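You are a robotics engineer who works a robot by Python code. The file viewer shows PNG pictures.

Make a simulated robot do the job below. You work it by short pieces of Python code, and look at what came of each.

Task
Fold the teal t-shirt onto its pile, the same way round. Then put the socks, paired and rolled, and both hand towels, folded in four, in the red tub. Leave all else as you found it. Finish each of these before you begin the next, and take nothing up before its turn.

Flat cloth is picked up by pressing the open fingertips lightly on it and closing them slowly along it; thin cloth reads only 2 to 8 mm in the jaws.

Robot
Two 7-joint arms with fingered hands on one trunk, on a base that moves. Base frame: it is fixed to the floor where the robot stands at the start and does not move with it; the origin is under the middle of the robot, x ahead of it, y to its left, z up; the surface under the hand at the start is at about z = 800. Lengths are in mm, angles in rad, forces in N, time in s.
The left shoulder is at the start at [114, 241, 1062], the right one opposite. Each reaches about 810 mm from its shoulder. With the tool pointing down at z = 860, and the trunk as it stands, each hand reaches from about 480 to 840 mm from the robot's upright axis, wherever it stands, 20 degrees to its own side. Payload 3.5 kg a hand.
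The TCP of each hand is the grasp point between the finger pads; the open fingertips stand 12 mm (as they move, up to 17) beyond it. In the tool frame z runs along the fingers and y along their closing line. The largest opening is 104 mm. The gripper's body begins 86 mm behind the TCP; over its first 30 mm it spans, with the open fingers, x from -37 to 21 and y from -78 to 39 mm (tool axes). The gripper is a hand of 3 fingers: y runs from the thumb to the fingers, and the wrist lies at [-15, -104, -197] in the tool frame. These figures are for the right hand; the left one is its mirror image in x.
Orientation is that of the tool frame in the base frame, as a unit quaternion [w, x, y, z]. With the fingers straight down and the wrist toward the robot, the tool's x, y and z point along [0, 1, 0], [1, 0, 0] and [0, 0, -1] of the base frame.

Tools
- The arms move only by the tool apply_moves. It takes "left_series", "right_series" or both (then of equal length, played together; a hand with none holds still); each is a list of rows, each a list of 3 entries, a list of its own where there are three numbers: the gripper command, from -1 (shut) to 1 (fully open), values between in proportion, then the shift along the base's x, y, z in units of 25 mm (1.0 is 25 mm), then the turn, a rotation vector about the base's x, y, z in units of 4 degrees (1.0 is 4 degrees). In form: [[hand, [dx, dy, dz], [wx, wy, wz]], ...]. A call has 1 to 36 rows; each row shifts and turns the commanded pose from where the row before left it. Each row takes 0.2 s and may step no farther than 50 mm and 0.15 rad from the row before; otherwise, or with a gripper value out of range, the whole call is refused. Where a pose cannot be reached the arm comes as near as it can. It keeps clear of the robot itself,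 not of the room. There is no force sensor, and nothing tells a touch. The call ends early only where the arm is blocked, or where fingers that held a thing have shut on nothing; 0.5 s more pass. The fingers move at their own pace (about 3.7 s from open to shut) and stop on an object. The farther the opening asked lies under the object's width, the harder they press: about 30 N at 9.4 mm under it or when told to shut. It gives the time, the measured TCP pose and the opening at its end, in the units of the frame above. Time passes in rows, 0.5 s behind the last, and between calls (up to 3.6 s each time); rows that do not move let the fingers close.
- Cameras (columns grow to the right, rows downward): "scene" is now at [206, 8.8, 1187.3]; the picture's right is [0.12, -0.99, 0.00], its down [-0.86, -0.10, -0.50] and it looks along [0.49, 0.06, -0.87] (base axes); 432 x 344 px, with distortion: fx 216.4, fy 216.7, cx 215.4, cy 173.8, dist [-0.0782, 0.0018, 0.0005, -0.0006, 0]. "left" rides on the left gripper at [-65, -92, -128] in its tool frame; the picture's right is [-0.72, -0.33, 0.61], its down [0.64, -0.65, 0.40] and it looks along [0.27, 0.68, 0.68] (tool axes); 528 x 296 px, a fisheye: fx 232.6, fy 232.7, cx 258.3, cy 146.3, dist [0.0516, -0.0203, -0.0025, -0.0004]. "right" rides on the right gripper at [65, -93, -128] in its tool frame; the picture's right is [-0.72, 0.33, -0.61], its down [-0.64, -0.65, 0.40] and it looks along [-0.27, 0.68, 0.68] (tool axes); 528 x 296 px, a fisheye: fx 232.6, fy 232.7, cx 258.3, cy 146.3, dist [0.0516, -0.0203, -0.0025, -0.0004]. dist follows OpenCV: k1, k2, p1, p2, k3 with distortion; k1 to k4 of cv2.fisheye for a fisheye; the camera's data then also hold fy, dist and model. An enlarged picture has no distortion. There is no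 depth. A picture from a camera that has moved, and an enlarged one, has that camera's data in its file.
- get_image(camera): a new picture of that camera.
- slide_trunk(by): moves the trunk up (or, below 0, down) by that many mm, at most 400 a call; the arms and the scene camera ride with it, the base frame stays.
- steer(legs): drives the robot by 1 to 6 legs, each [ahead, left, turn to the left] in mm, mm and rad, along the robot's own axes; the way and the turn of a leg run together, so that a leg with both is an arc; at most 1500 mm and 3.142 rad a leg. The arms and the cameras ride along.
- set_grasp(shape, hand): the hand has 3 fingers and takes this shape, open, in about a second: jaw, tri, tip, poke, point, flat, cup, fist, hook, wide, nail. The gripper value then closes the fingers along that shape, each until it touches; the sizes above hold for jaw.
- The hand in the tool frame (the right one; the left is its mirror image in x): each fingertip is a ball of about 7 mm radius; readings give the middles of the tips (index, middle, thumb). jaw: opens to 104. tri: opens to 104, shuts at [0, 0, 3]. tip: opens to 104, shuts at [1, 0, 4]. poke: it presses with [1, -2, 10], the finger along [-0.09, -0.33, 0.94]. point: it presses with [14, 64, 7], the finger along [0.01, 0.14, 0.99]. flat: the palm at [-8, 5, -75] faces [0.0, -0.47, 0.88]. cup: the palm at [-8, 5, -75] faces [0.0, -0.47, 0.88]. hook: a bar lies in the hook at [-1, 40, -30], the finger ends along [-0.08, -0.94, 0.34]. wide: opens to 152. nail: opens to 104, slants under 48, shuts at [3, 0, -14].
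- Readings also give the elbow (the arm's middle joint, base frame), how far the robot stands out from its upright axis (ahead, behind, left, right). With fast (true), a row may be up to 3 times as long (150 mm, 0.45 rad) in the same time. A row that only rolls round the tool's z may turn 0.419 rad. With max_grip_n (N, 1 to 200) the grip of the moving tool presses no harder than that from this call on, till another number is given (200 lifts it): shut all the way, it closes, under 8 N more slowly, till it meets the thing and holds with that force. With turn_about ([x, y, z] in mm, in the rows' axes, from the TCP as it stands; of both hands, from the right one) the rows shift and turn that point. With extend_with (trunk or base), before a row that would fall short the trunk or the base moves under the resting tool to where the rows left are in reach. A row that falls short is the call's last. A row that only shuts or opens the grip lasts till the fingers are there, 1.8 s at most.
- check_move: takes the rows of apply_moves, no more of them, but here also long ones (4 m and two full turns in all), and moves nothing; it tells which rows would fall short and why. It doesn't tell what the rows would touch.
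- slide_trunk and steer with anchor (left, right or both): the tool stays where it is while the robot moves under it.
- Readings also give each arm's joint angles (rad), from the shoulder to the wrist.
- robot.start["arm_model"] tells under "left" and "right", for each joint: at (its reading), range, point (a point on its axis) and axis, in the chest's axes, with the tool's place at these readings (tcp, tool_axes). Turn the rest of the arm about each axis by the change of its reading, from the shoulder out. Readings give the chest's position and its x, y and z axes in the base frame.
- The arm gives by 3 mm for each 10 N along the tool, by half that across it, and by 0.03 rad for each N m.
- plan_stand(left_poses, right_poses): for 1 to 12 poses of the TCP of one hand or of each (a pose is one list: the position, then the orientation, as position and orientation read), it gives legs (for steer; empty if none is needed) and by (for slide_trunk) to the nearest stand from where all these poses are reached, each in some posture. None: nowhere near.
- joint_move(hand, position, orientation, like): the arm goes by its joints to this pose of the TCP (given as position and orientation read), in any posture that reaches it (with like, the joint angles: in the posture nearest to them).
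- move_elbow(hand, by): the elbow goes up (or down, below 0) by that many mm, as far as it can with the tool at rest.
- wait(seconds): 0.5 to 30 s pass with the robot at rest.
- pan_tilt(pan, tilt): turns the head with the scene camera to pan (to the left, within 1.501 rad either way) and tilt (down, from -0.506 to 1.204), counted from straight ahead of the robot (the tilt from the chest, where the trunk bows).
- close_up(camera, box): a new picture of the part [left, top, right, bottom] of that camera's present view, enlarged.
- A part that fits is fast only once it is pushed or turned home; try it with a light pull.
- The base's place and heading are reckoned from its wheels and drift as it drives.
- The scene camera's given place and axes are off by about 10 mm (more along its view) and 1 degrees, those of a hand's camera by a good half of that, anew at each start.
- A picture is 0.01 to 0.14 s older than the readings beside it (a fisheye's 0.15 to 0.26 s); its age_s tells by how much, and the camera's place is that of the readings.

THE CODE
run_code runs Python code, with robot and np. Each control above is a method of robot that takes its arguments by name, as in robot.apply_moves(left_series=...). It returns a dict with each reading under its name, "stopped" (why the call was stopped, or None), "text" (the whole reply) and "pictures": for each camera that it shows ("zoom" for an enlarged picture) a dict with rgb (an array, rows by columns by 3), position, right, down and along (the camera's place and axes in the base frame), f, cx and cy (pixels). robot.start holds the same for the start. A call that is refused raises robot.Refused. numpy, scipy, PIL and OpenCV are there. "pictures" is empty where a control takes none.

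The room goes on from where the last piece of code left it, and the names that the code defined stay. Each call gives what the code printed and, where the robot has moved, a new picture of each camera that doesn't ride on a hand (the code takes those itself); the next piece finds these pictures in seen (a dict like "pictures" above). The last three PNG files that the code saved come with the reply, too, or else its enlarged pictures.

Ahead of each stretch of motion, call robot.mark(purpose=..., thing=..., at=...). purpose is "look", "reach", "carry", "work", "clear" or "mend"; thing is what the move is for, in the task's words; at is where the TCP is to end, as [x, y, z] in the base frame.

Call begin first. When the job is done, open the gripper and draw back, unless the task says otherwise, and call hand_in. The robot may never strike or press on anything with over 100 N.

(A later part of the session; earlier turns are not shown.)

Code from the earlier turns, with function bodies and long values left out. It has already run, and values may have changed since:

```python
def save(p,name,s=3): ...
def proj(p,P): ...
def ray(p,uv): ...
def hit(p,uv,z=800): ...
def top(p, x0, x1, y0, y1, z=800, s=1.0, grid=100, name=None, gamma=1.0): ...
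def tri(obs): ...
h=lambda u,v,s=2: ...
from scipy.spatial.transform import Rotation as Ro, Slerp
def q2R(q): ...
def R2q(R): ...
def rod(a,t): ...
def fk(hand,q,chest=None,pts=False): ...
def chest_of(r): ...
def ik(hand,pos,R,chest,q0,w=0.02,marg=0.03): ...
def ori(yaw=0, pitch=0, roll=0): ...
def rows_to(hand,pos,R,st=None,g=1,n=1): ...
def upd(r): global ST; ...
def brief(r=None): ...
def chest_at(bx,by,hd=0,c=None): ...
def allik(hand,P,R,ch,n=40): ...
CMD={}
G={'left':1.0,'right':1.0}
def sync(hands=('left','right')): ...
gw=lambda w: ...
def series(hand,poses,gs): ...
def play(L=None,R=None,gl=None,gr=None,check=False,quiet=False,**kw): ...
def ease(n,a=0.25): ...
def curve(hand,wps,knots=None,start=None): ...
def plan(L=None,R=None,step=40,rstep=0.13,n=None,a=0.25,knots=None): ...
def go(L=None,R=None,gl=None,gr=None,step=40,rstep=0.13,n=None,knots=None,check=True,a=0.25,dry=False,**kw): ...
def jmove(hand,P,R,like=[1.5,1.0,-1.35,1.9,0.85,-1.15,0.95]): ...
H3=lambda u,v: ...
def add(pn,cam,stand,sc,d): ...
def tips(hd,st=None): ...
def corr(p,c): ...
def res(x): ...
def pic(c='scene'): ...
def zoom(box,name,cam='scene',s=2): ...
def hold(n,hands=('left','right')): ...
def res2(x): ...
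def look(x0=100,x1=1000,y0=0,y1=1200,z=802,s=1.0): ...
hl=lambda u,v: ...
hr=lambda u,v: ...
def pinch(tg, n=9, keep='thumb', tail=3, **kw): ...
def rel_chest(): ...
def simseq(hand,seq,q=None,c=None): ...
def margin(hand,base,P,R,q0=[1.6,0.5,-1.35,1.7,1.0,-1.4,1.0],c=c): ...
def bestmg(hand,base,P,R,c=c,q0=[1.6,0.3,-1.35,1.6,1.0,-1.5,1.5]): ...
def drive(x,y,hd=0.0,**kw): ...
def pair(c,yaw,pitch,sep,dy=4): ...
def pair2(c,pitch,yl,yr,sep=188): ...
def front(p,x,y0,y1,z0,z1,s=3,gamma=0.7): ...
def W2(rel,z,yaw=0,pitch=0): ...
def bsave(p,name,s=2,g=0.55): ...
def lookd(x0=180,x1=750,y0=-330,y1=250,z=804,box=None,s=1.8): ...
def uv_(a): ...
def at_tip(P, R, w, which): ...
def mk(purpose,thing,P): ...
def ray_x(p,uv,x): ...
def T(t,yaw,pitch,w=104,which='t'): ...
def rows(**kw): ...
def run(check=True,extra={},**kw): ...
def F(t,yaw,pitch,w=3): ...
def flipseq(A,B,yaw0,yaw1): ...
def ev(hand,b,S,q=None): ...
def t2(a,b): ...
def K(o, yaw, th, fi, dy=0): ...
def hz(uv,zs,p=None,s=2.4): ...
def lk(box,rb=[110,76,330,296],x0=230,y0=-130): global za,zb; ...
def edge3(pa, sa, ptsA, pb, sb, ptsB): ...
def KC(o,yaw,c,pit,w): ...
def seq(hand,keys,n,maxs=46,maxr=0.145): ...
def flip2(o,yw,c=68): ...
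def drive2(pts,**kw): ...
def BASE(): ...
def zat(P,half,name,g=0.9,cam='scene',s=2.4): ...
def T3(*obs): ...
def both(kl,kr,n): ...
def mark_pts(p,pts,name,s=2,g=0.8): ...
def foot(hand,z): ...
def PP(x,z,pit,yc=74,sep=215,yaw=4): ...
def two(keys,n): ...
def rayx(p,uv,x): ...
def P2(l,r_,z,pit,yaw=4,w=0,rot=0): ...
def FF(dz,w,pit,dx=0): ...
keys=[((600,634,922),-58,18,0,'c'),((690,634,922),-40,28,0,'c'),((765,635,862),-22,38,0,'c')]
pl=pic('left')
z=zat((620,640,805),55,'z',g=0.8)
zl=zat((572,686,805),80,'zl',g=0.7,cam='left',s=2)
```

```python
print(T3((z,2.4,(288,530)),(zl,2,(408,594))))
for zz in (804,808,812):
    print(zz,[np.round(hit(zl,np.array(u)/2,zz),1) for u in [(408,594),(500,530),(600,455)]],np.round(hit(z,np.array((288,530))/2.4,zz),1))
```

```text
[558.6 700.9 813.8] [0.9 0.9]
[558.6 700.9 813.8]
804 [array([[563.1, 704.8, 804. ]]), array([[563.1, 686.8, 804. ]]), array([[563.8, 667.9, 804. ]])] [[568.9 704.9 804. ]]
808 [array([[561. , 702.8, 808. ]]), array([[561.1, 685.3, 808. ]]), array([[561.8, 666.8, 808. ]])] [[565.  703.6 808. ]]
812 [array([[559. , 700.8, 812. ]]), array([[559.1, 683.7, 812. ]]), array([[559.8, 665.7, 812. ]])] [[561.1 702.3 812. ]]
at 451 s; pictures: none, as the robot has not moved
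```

```python
o=(549,683); yw=0
mk('reach','orange hand towel, corner',(570,683,811))
r=run(left=seq('left',[K(o,yw,(0,20),(42.5,27)),K(o,yw,(0,6.8),(42,14))],[3,3]))
print(tips('left').round(1))
r=run(left=seq('left',[K(o,yw,(2,6.8),(32,13)),K(o,yw,(5,7),(26,12))],[4,3]))
print(tips('left').round(1))
z=zat((570,680,810),36,'z',g=0.8)
zl=zat((565,683,812),70,'zl',g=0.7,cam='left',s=2)
```

```text
left err [ 0.1 -0.6  2.8] w 27.8 [[-5.4, 21.1, 3.7], [10.2, 20.9, 4.5], [0.2, -21.0, 3.3]] None
[[590.8 677.1 817. ]
 [590.7 692.7 816.1]
 [549.4 682.5 809.3]]
   left err [ 0.4 -0.1  0.3] w 7.2 [[-5.7, 6.1, 2.7], [10.7, 8.2, 2.1], [-0.5, -1.3, -1.0]] None
[[570.6 677.2 812.2]
 [572.4 693.6 813.3]
 [562.5 682.4 813.7]]
at 455 s; pictures: scene, z.png, z0.png, zl.png
```

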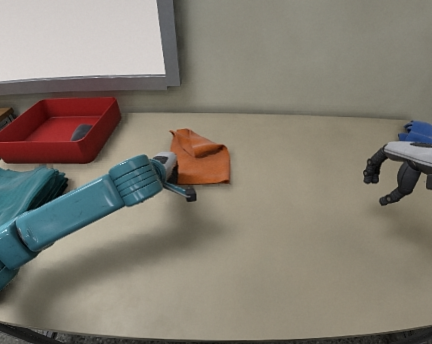

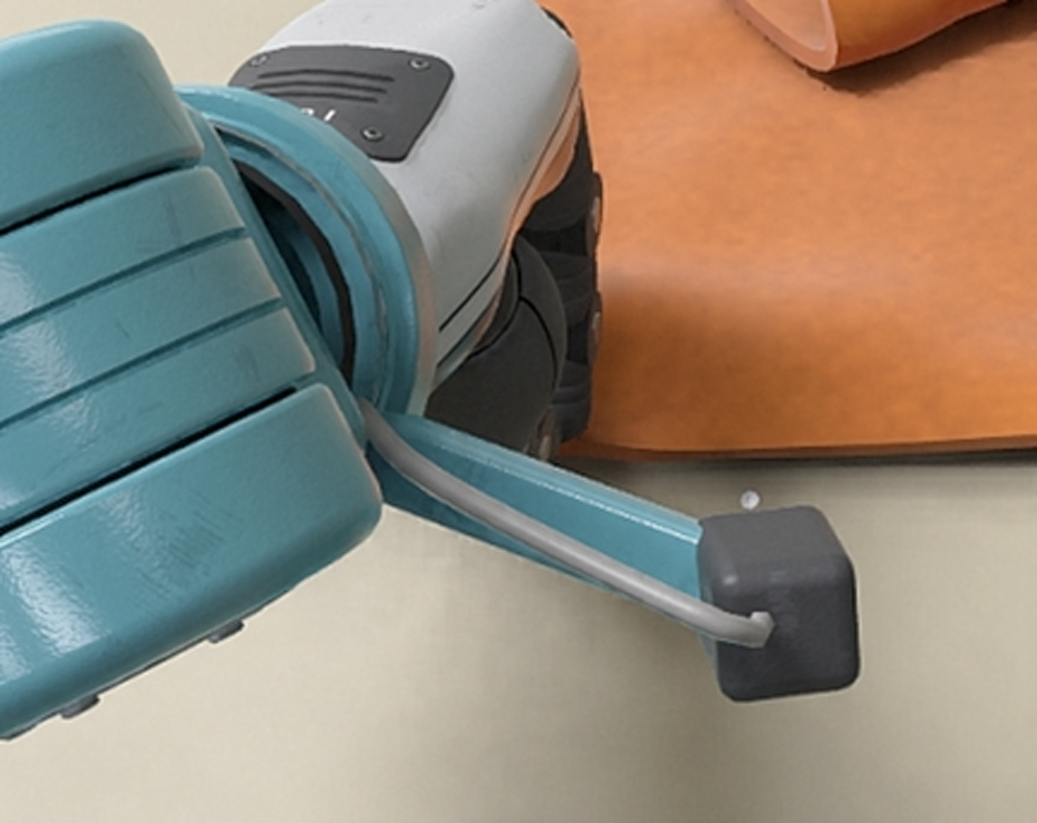

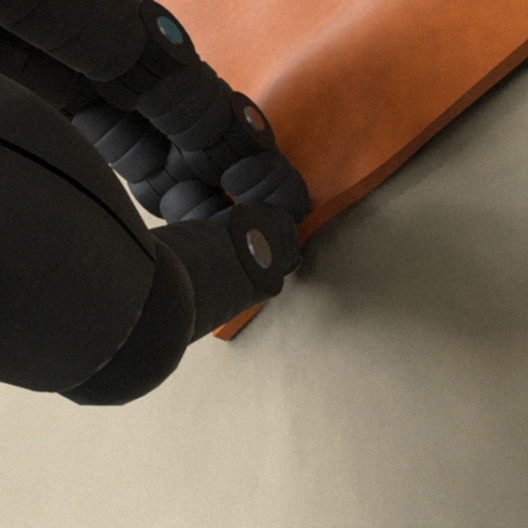

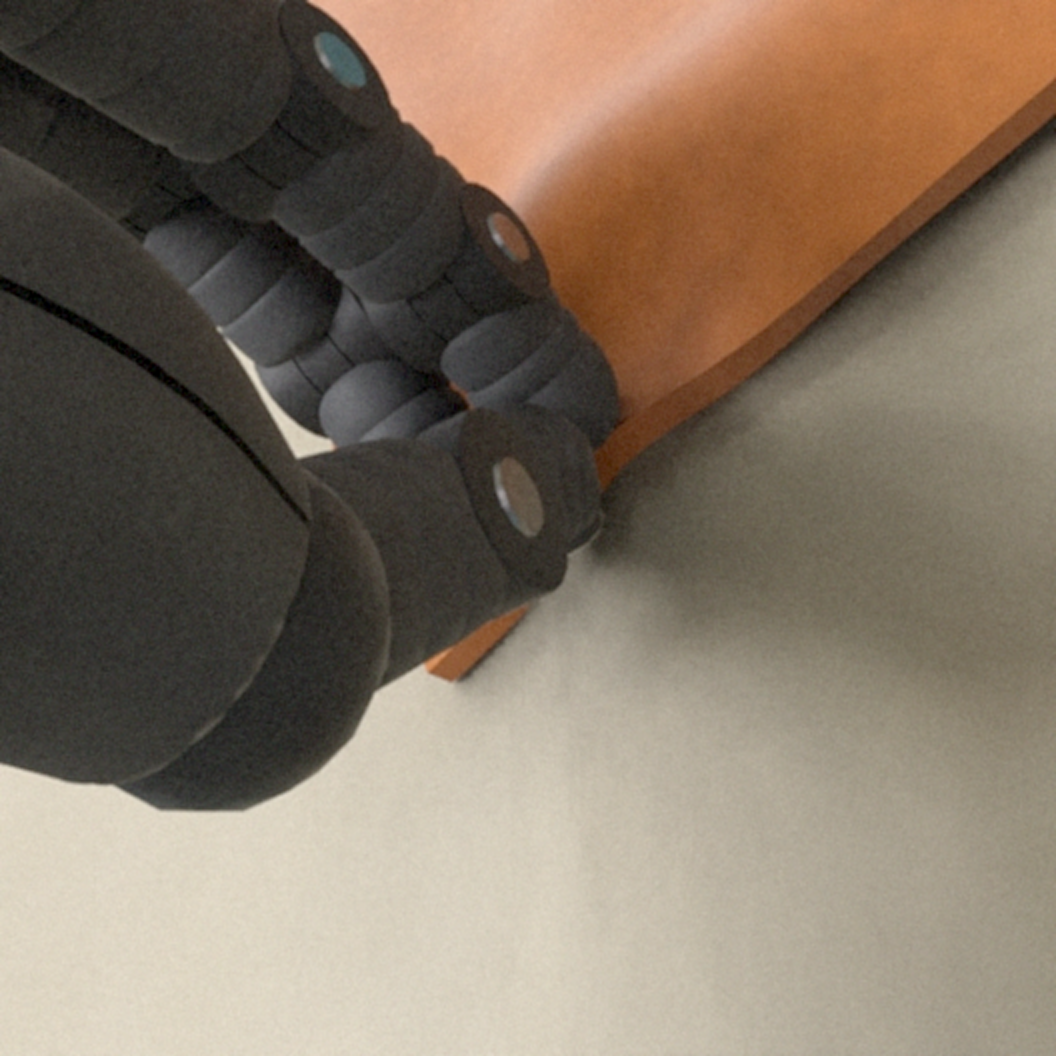

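```python
mk('mend','orange hand towel, corner',(570,683,835))
r=run(left=seq('left',[((566,683,826),0,9,8,'c'),((570,683,838),0,7,30,'c')],[2,4]))
z=zat((570,680,810),36,'z',g=0.8)
zl=zat((565,683,812),70,'zl',g=0.7,cam='left',s=2)
im=top(zl,520,640,620,740,z=808,s=6,grid=20,name='t',gamma=0.7)
```

```text
left err [ 0.2 -0.4 -0.4] w 29.8 [[-6.2, 22.2, 4.0], [10.5, 21.8, 4.3], [0.0, -22.3, 4.1]] None
at 457 s; pictures: scene, z0.png, zl.png, t.png
```

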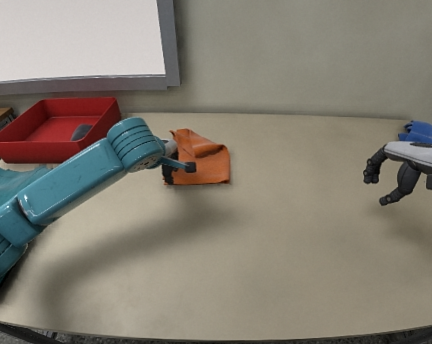

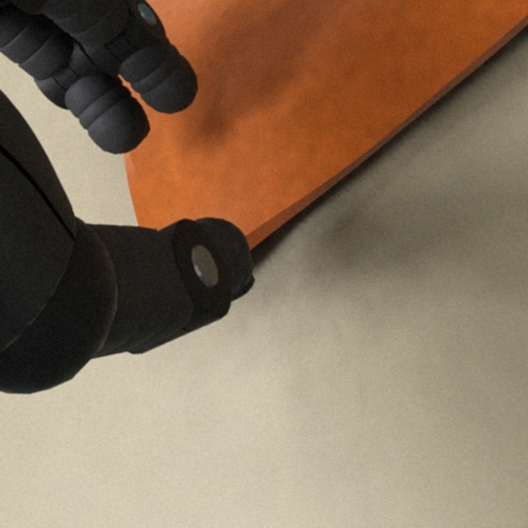

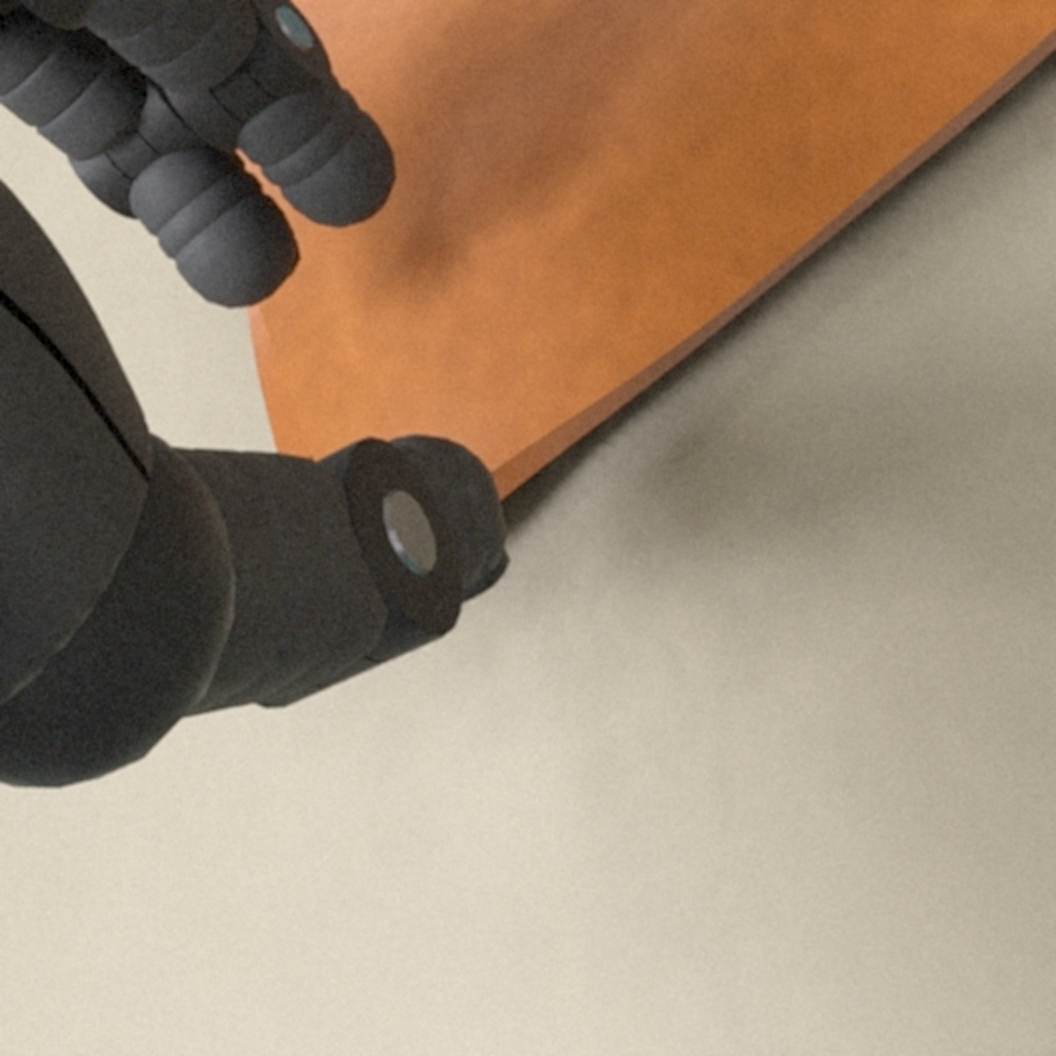

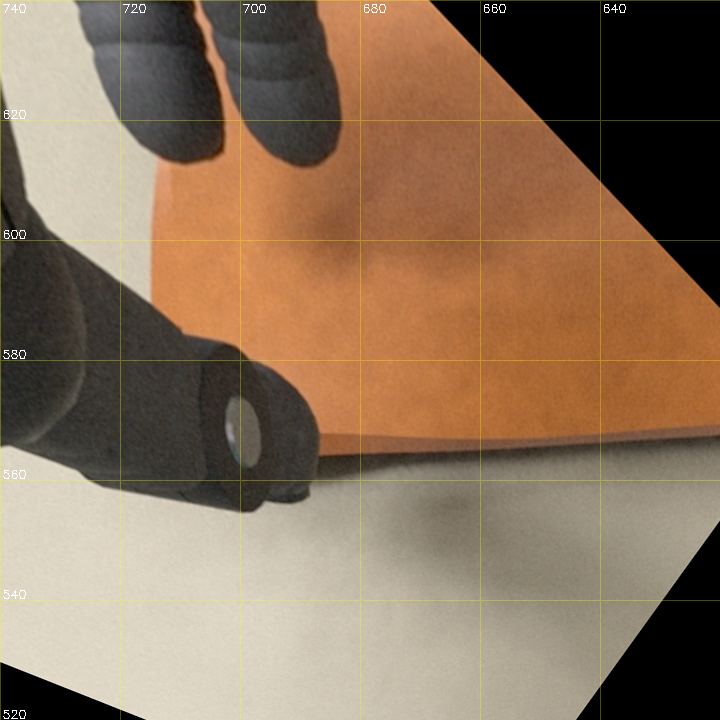

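```python
bsave(z,'z',2.4,0.7)
pr=pic('right'); c=proj(pr,np.array([[565,690,812.]]))[0]; print(c)
```

```text
[ 54.74524611 -17.81646216]
at 457 s; pictures: z.png
```

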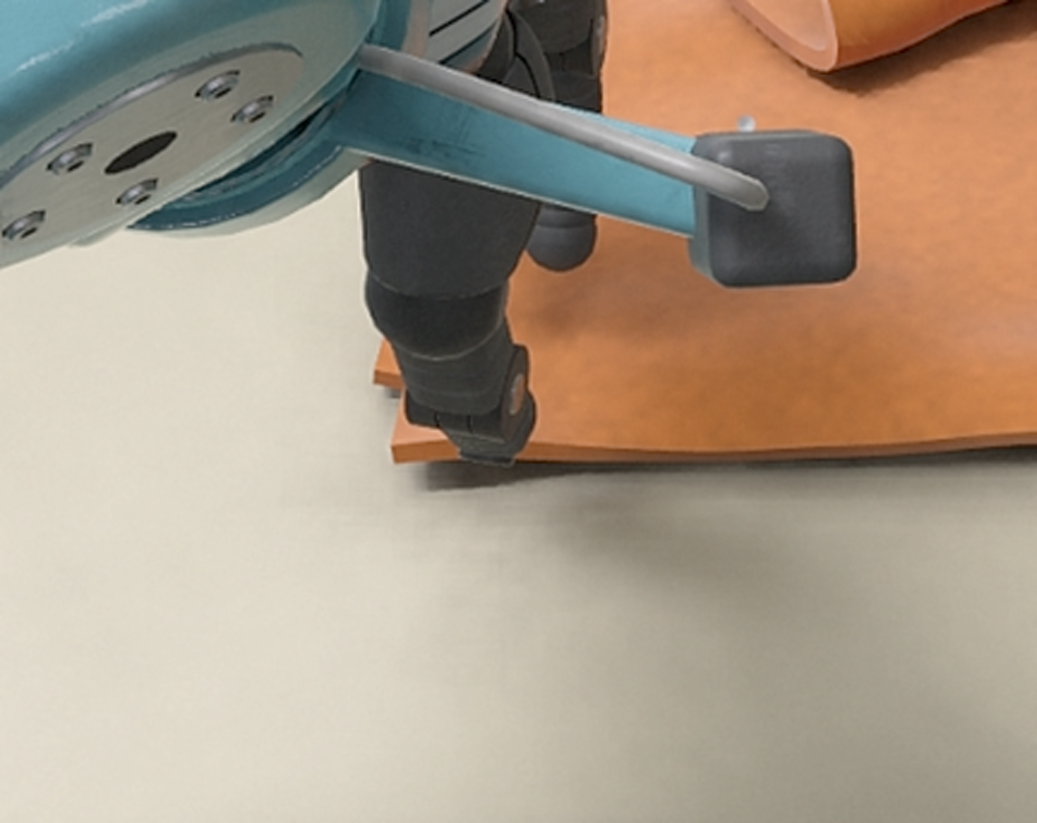

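```python
edge3(zl,2,[(495,470),(560,425),(640,375),(800,250)],z,2.4,[(392,445),(540,446),(700,450),(900,445),(1030,438)])
for zz in (810,815,820): print(np.round(hit(z,np.array((392,445))/2.4,zz),1),np.round(hit(z,np.array((375,372))/2.4,805),1), np.round(hit(zl,np.array((272,440))/2,zz),1))
```

```text
(495, 470) [575.7 691.9 796.1] 0.1
(560, 425) [574.6 680.9 797.3] 0.2
(640, 375) [571.2 667.5 800.8] 0.0
(800, 250) [573.6 644.  798.4] 0.1
[[562.1 705.1 810. ]] [[586.5 713.6 805. ]] [[589.8 713.8 810. ]]
[[557.3 703.5 815. ]] [[586.5 713.6 805. ]] [[585.6 710.3 815. ]]
[[552.4 701.8 820. ]] [[586.5 713.6 805. ]] [[581.4 706.9 820. ]]
at 457 s; pictures: none, as the robot has not moved
```

```python
o=(550,686); yw=0
mk('reach','orange hand towel, corner',(570,686,810))
r=run(left=seq('left',[K(o,yw,(0,18),(43,23)),K(o,yw,(0,6.8),(43,11))],[2,3]))
print(tips('left').round(1))
r=run(left=seq('left',[K(o,yw,(1,6.8),(32,9.3))],[4]))
print(tips('left').round(1))
z=zat((570,680,810),36,'z',g=0.8)
zl=zat((565,683,812),70,'zl',g=0.7,cam='left',s=2)
```

```text
left err [ 0.3 -0.5  2.7] w 29.5 [[-6.8, 20.8, 4.1], [10.9, 20.7, 4.0], [1.0, -21.1, 3.4]] None
[[592.6 678.7 813.7]
 [592.4 696.4 813.7]
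 [550.9 686.4 809. ]]
   left err [ 1.5 -0.4  2.9] w 12.8 [[-5.8, 10.5, 3.0], [11.5, 11.1, 1.9], [-1.6, -5.7, 0.2]] None
[[578.4 679.8 812.7]
 [578.9 697.1 813.9]
 [562.  684.  813.5]]
at 460 s; pictures: scene, z.png, z0.png, zl.png
```

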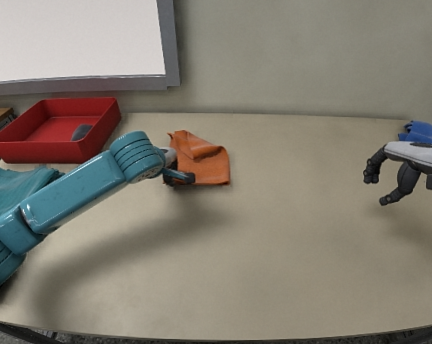

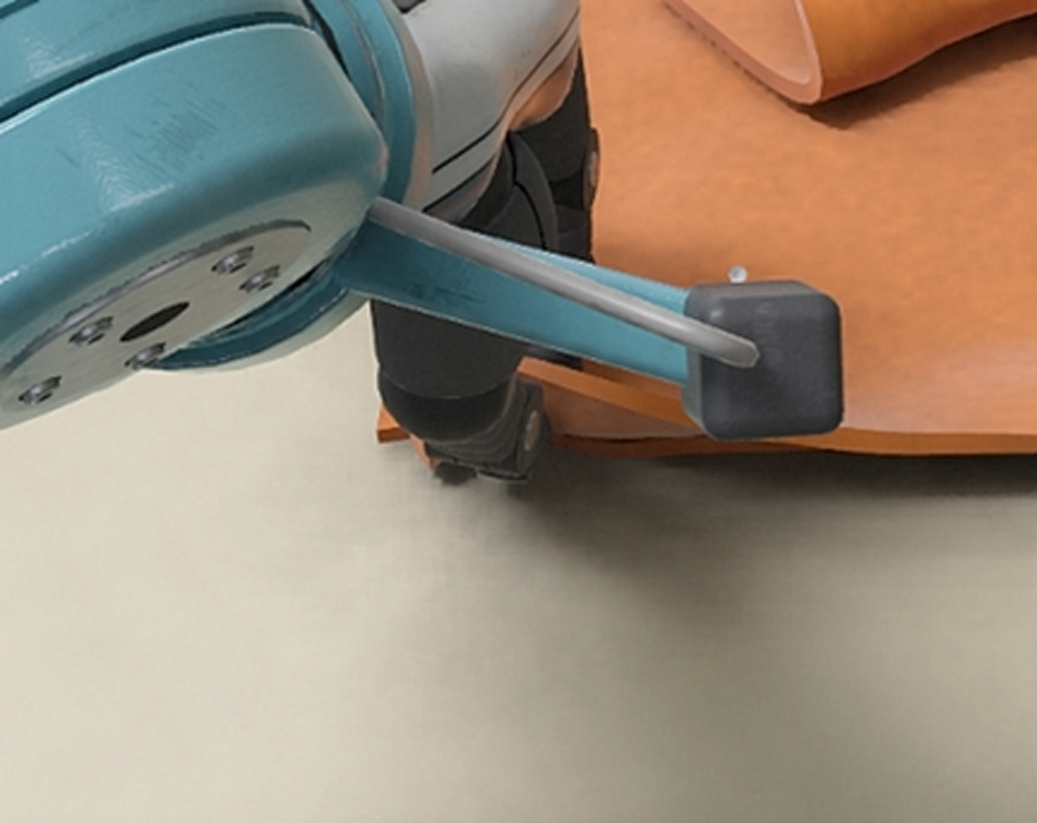

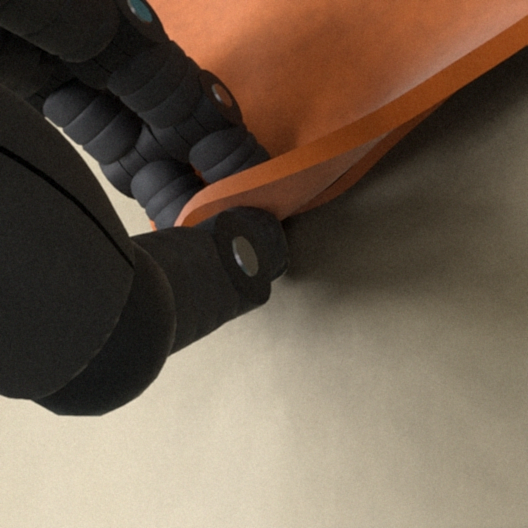

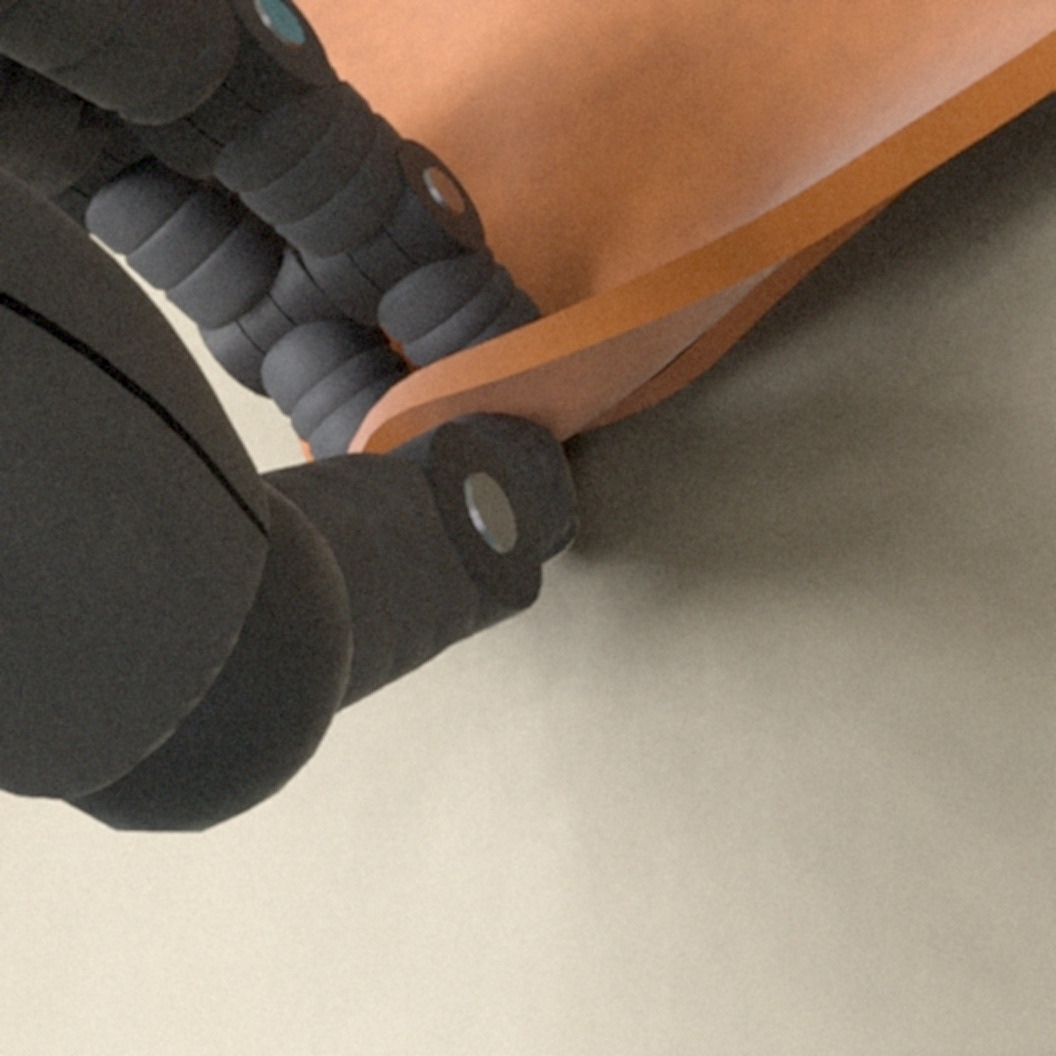

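```python
P,R=CMD['left']; print(P, tips('left').round(1))
mk('work','orange hand towel, lift it by the corner',(575,686,880))
r=run(left=seq('left',[((570,686,817),0,8,3,'c'),((570,686,818),0,8,0,'c'),((570,686,818),0,8,0,'c'),((575,686,880),0,12,0,'c')],[2,1,2,3]))
z=zat((590,660,840),50,'z',g=0.8)
pl=pic('left'); bsave(pl,'l',2,0.8)
```

```text
[566.11557676 686.         811.52565754] [[578.4 679.8 812.7]
 [578.9 697.1 813.9]
 [562.  684.  813.5]]
   left err [-0.4 -1.7 -0.6] w 0.0 [[-6.3, 9.3, 4.8], [9.4, 2.7, 1.4], [-3.6, -0.7, 1.0]] None
at 463 s; pictures: scene, z0.png, z.png, l.png
```

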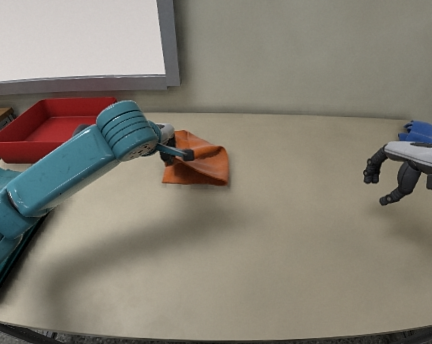

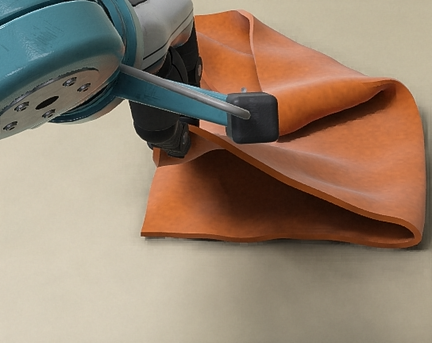

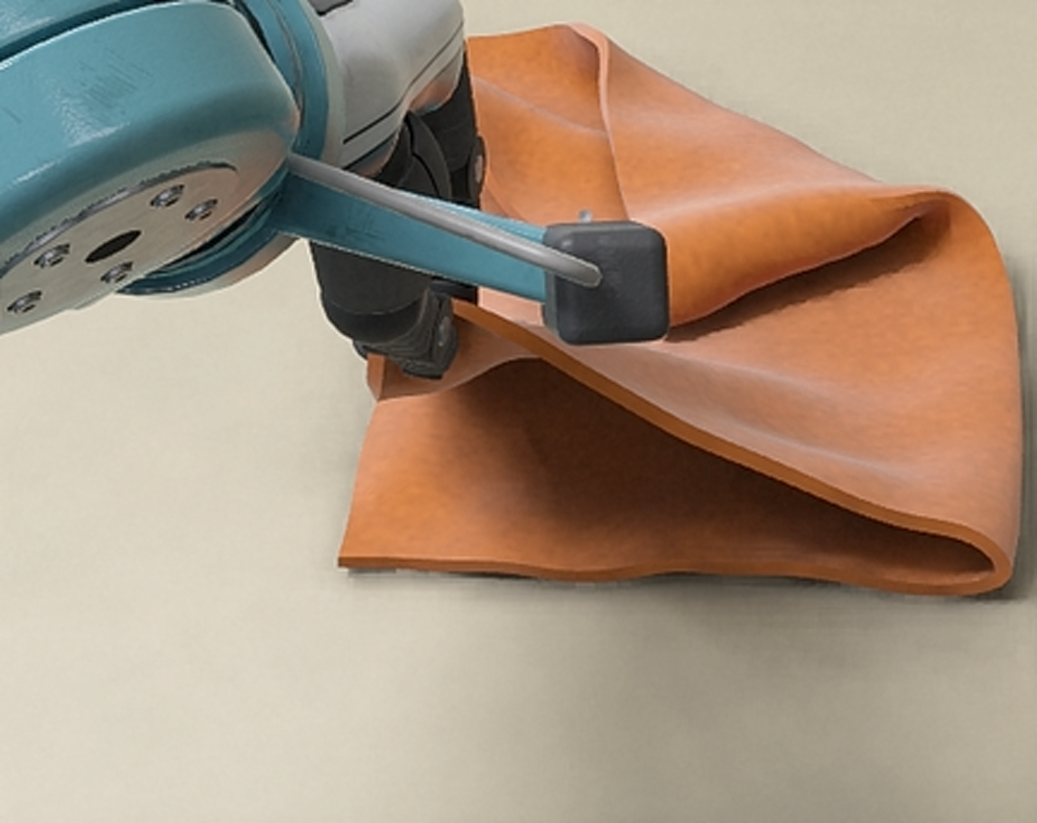

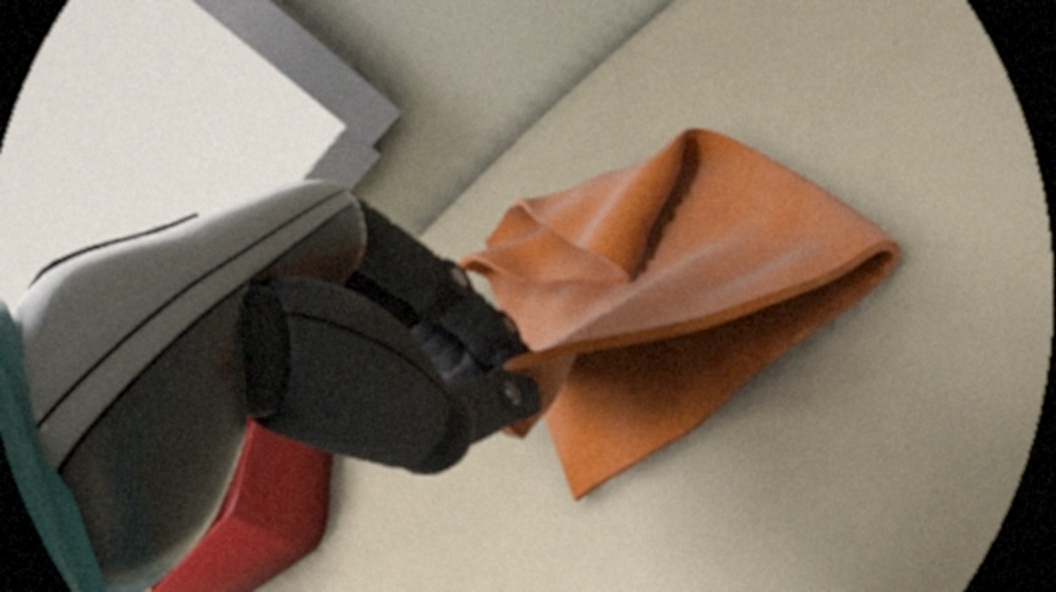

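```python
keys=[((585,670,1000),0,16,0,'c'),((550,650,1170),-5,24,0,'c'),((520,640,1300),-10,32,0,'c')]
c=robot.check_move(**rows(left=seq('left',keys,[3,4,4]))); print(c['text'][:300])
mk('work','orange hand towel, hang it by the corner',keys[-1][0])
r=run(left=seq('left',keys,[3,4,4]))
brief()
ps=pic('scene'); bsave(ps,'s',2.4,0.9)
pr=pic('right'); bsave(pr,'r',2,0.8)
pl=pic('left'); bsave(pl,'l',2,0.8)
```

```text
every row is in reach
left fingertips at the last pose, as now bent (base frame): [[530.0, 631.0, 1301.0], [525.0, 648.0, 1300.0], [519.0, 637.0, 1299.0]]
   left err [-0.1 -0.3  0.1] w 0.0 [[-6.3, 9.3, 4.8], [9.4, 2.7, 1.4], [-3.6, -0.7, 1.0]] None
t 465.9 stopped None base [-71.2, 574.9, -0.001] chest [22.7, 572.3, 1064.6] trunk [-160.0, 594.0]
  left [519.9, 639.7, 1300.1] [0.212, 0.735, 0.62, 0.176] w 0.0 q [2.239, 0.229, -0.787, 1.445, 0.805, -1.747, 0.723] elb [309.0, 861.0, 1193.0]
  right [438.7, 254.1, 930.0] [0.032, 0.689, 0.723, 0.031] w 35.8 q [1.532, 1.368, -1.007, 2.265, 1.145, -1.312, 0.85] elb [127.0, 41.0, 1048.0]
at 467 s; pictures: scene, s.png, r.png, l.png
```

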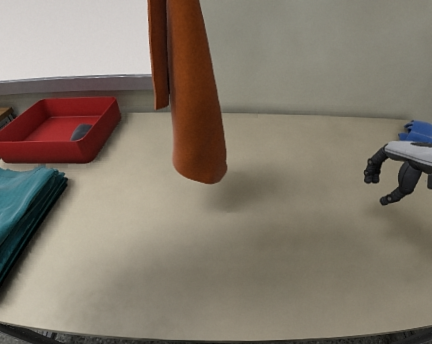

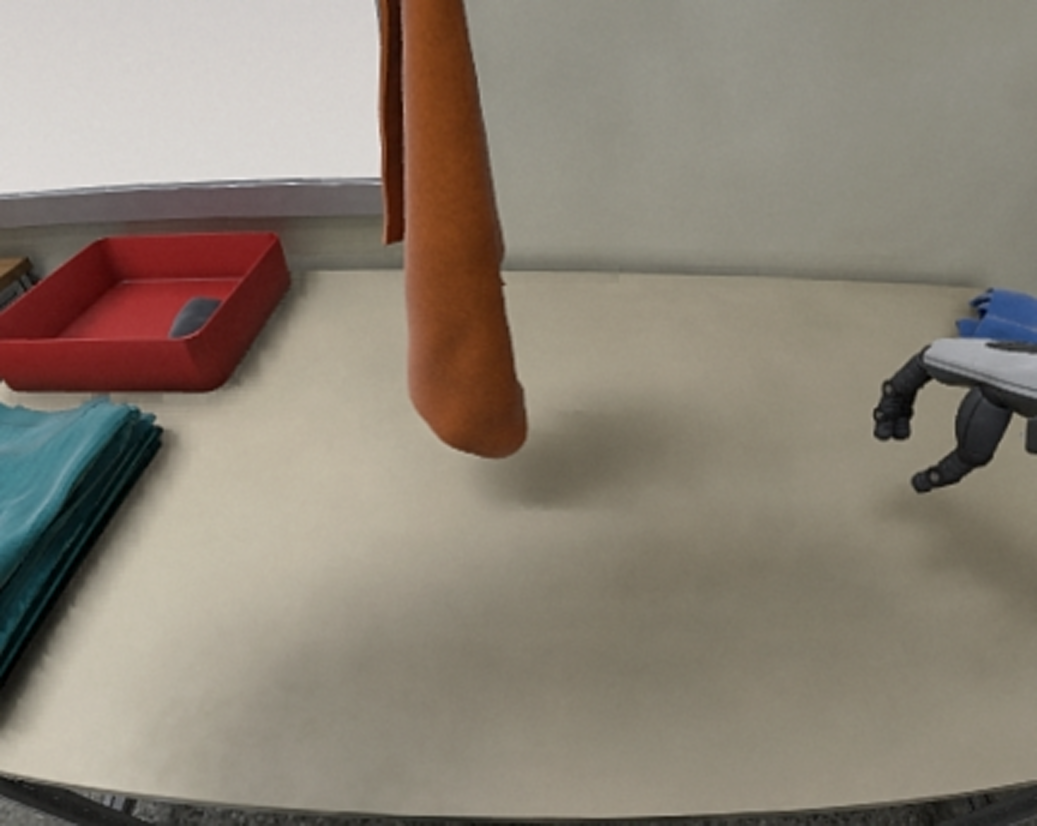

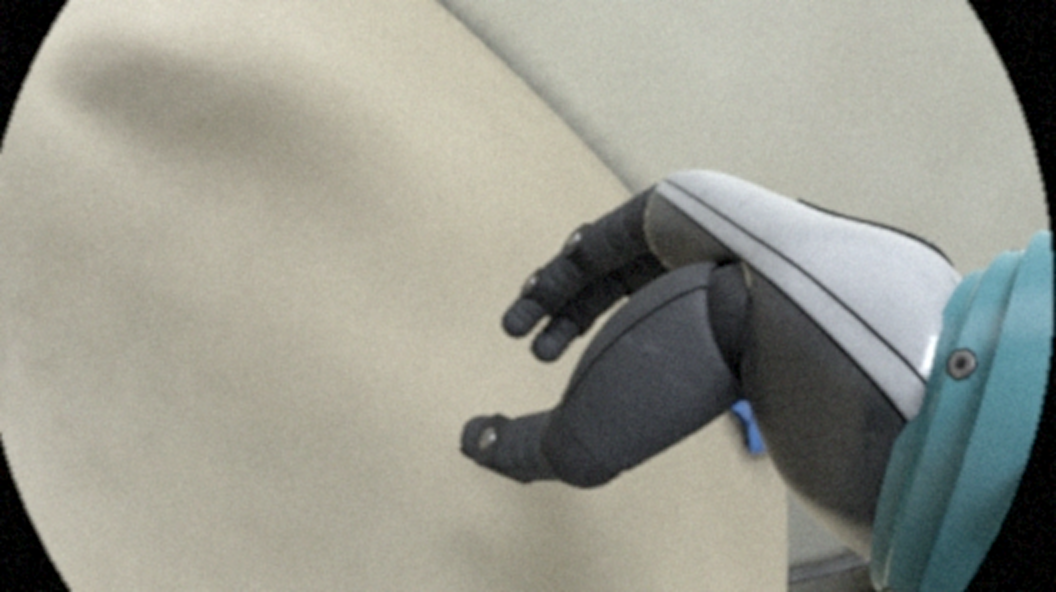

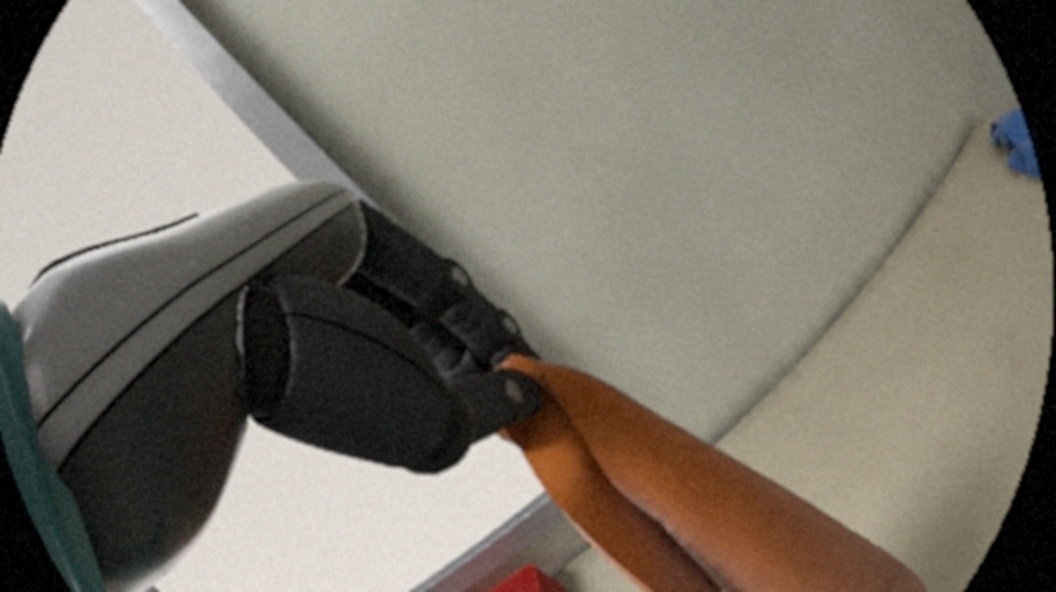

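```python
z=zoom([130,70,280,190],'z0',cam='scene',s=1); bsave(z,'z',2.4,0.55)
for uv in [(385,243),(503,283),(495,457),(410,400),(523,385)]:
    u=np.array(uv)/2.4
    print(uv,[np.round(ray_x(ps,u,x)).tolist() if True else None for x in (470,520,570)])
```

```text
(385, 243) [[470.0, 652.0, 1080.0], [520.0, 666.0, 1057.0], [570.0, 680.0, 1035.0]]
(503, 283) [[470.0, 579.0, 1053.0], [520.0, 581.0, 1026.0], [570.0, 583.0, 999.0]]
(495, 457) [[470.0, 588.0, 887.0], [520.0, 591.0, 833.0], [570.0, 594.0, 778.0]]
(410, 400) [[470.0, 653.0, 951.0], [520.0, 667.0, 907.0], [570.0, 681.0, 863.0]]
(523, 385) [[470.0, 565.0, 968.0], [520.0, 564.0, 927.0], [570.0, 563.0, 886.0]]
at 471 s; pictures: z0.png, z.png
```

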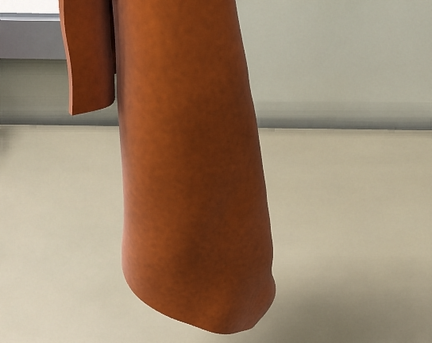

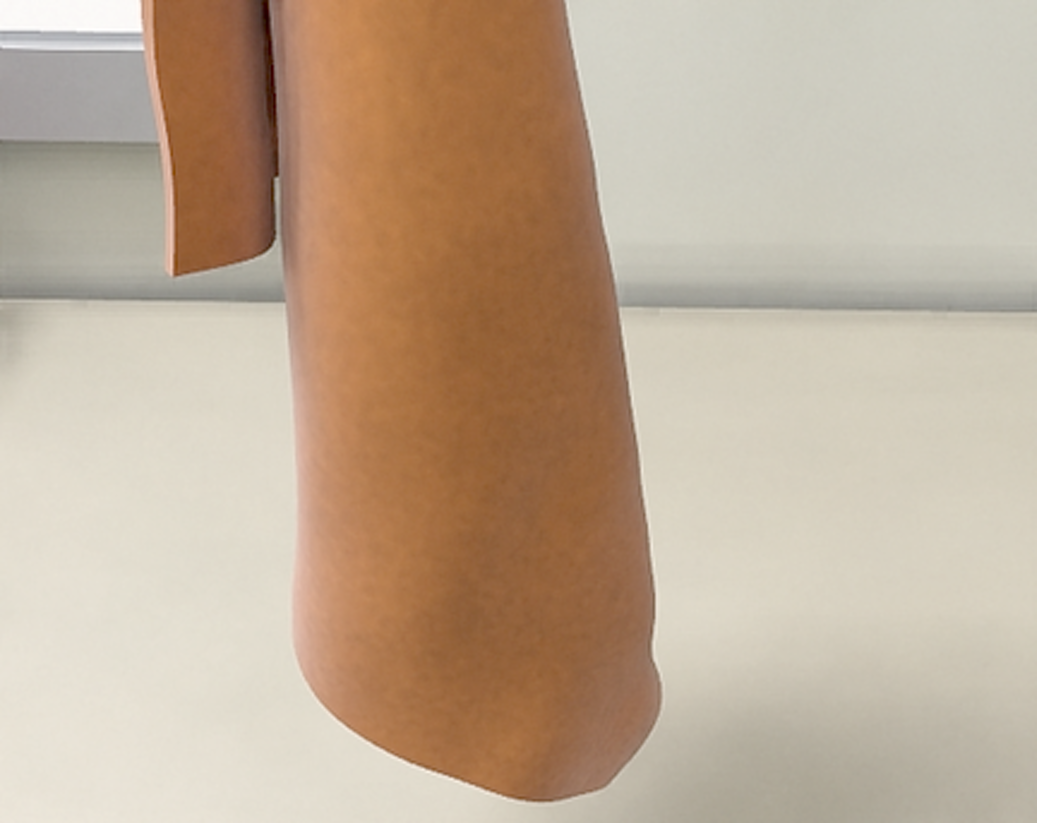

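```python
def OR(P,R,w): return (np.array(P,float),R,w)
def mv(hand,keys,n):
    # keys: (P,R,width); slerp between
    from scipy.spatial.transform import Slerp
    P0,R0=CMD[hand]; g0=G[hand]; poses=[];gr=[]
    n=[n]*len(keys) if np.isscalar(n) else n
    for (P,R,w),k in zip(keys,n):
        P=np.array(P,float); g=gw(w) if w>0 else -1.0
        d=(R*R0.inv()).as_rotvec()
        for i in range(1,k+1):
            t=i/k; poses.append((P0+(P-P0)*t,Ro.from_rotvec(d*t)*R0)); gr.append(g0+(g-g0)*t)
        P0,R0,g0=P,R,g
    return poses,gr
print(gw(0),gw(30),G)
L=mv('left',[((460,640,1300),ori(-75,32),0)],[10])
Rr=mv('right',[((500,400,930),ori(15,0,70),50)],[10])
c=robot.check_move(**rows(left=L,right=Rr)); print(c['text'][:500])
```

```text
-1.0 -0.42307692307692313 {'left': -1.0, 'right': -0.3076923076923077}
every row is in reach
left fingertips at the last pose, as now bent (base frame): [[456.0, 627.0, 1301.0], [470.0, 639.0, 1300.0], [457.0, 639.0, 1299.0]]
right fingertips at the last pose, as now bent (base frame): [[522.0, 412.0, 934.0], [523.0, 407.0, 918.0], [473.0, 396.0, 929.0]]
at 473 s; pictures: scene
```

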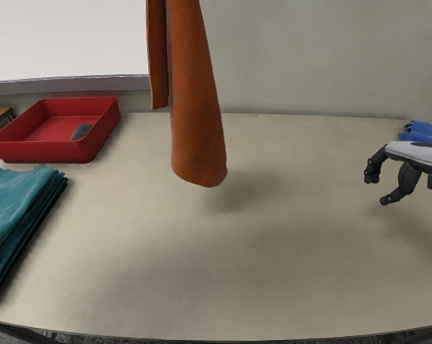

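```python
def ease(hand,P,R,w,k):
    P0,R0=CMD[hand]; g0=G[hand]; P=np.array(P,float); g=gw(w) if w>0 else -1.0
    d=(R*R0.inv()).as_rotvec(); poses=[];gr=[]
    for i in range(1,k+1):
        s=i/k; t=0.5*s+0.5*(s*s*(3-2*s)); poses.append((P0+(P-P0)*t,Ro.from_rotvec(d*t)*R0)); gr.append(g0+(g-g0)*s)
    return poses,gr
mk('reach','orange hand towel, second corner',(500,400,930))
r=run(left=ease('left',(460,640,1300),ori(-75,32),0,12),right=ease('right',(500,400,930),ori(15,0,70),50,12))
ps=pic('scene'); bsave(ps,'s',2.4,0.8)
pr=pic('right'); bsave(pr,'r',2,0.7)
```

```text
left err [ 0.1 -0.7 -0.8] w 0.0 [[-6.3, 9.3, 4.8], [8.7, 1.8, 1.1], [-3.9, -1.6, 0.2]] None
   right err [-1.  -0.1  0.2] w 49.0 [[6.0, 31.7, 4.5], [-11.4, 31.8, 3.7], [-1.5, -33.0, 2.8]] None
at 477 s; pictures: scene, s.png, r.png
```

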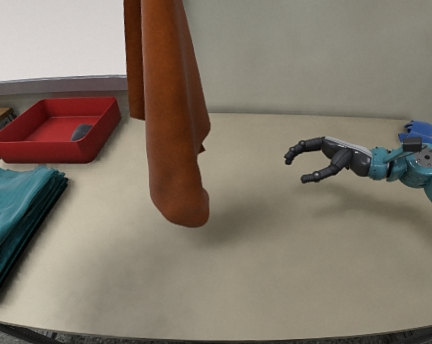

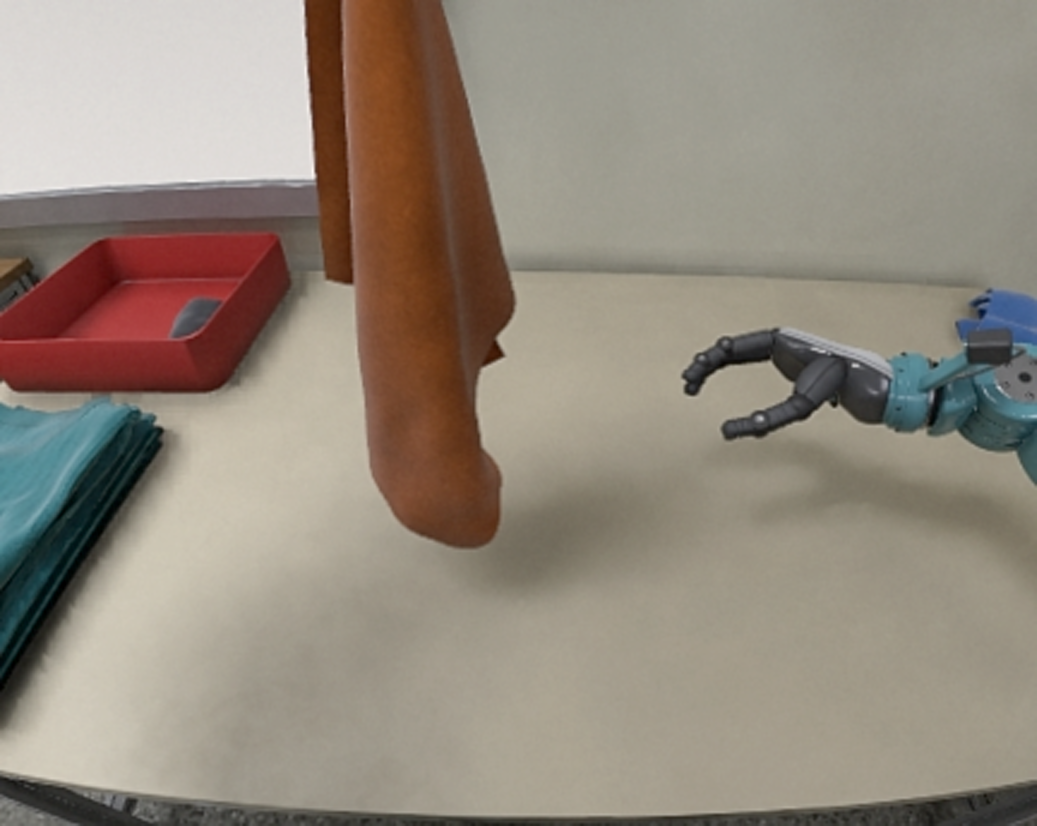

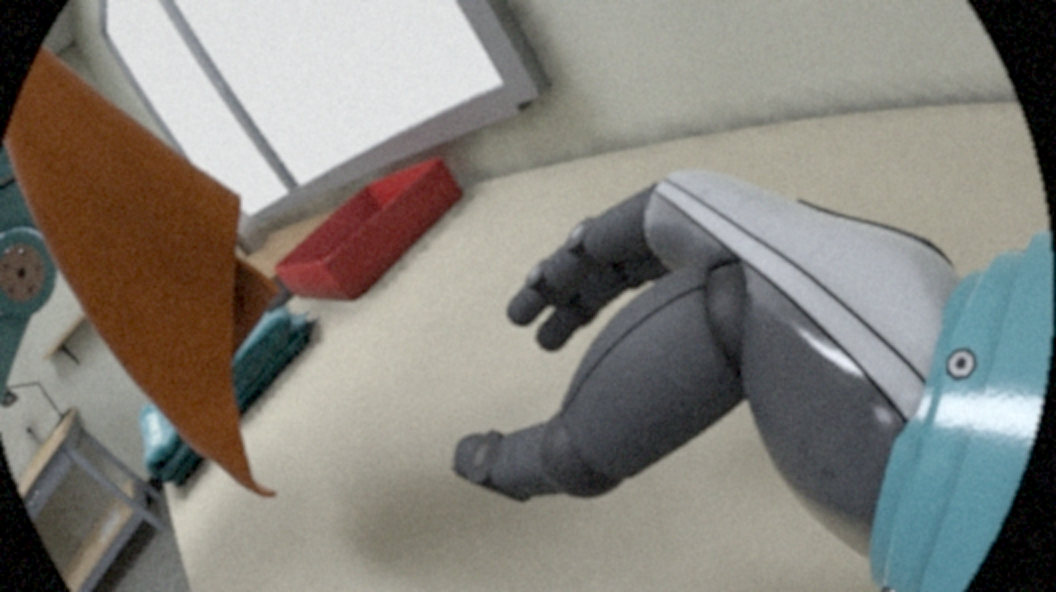

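```python
z=zoom([130,60,280,180],'z0',cam='scene',s=1); bsave(z,'z',2.4,0.55)
zr=zoom([20,20,190,190],'z0',cam='right',s=1); bsave(zr,'zr',2,0.55)
pr=pic('right'); bsave(pr,'r',2,0.6)
```

```text
at 479 s; pictures: z0.png, zr.png, r.png
```

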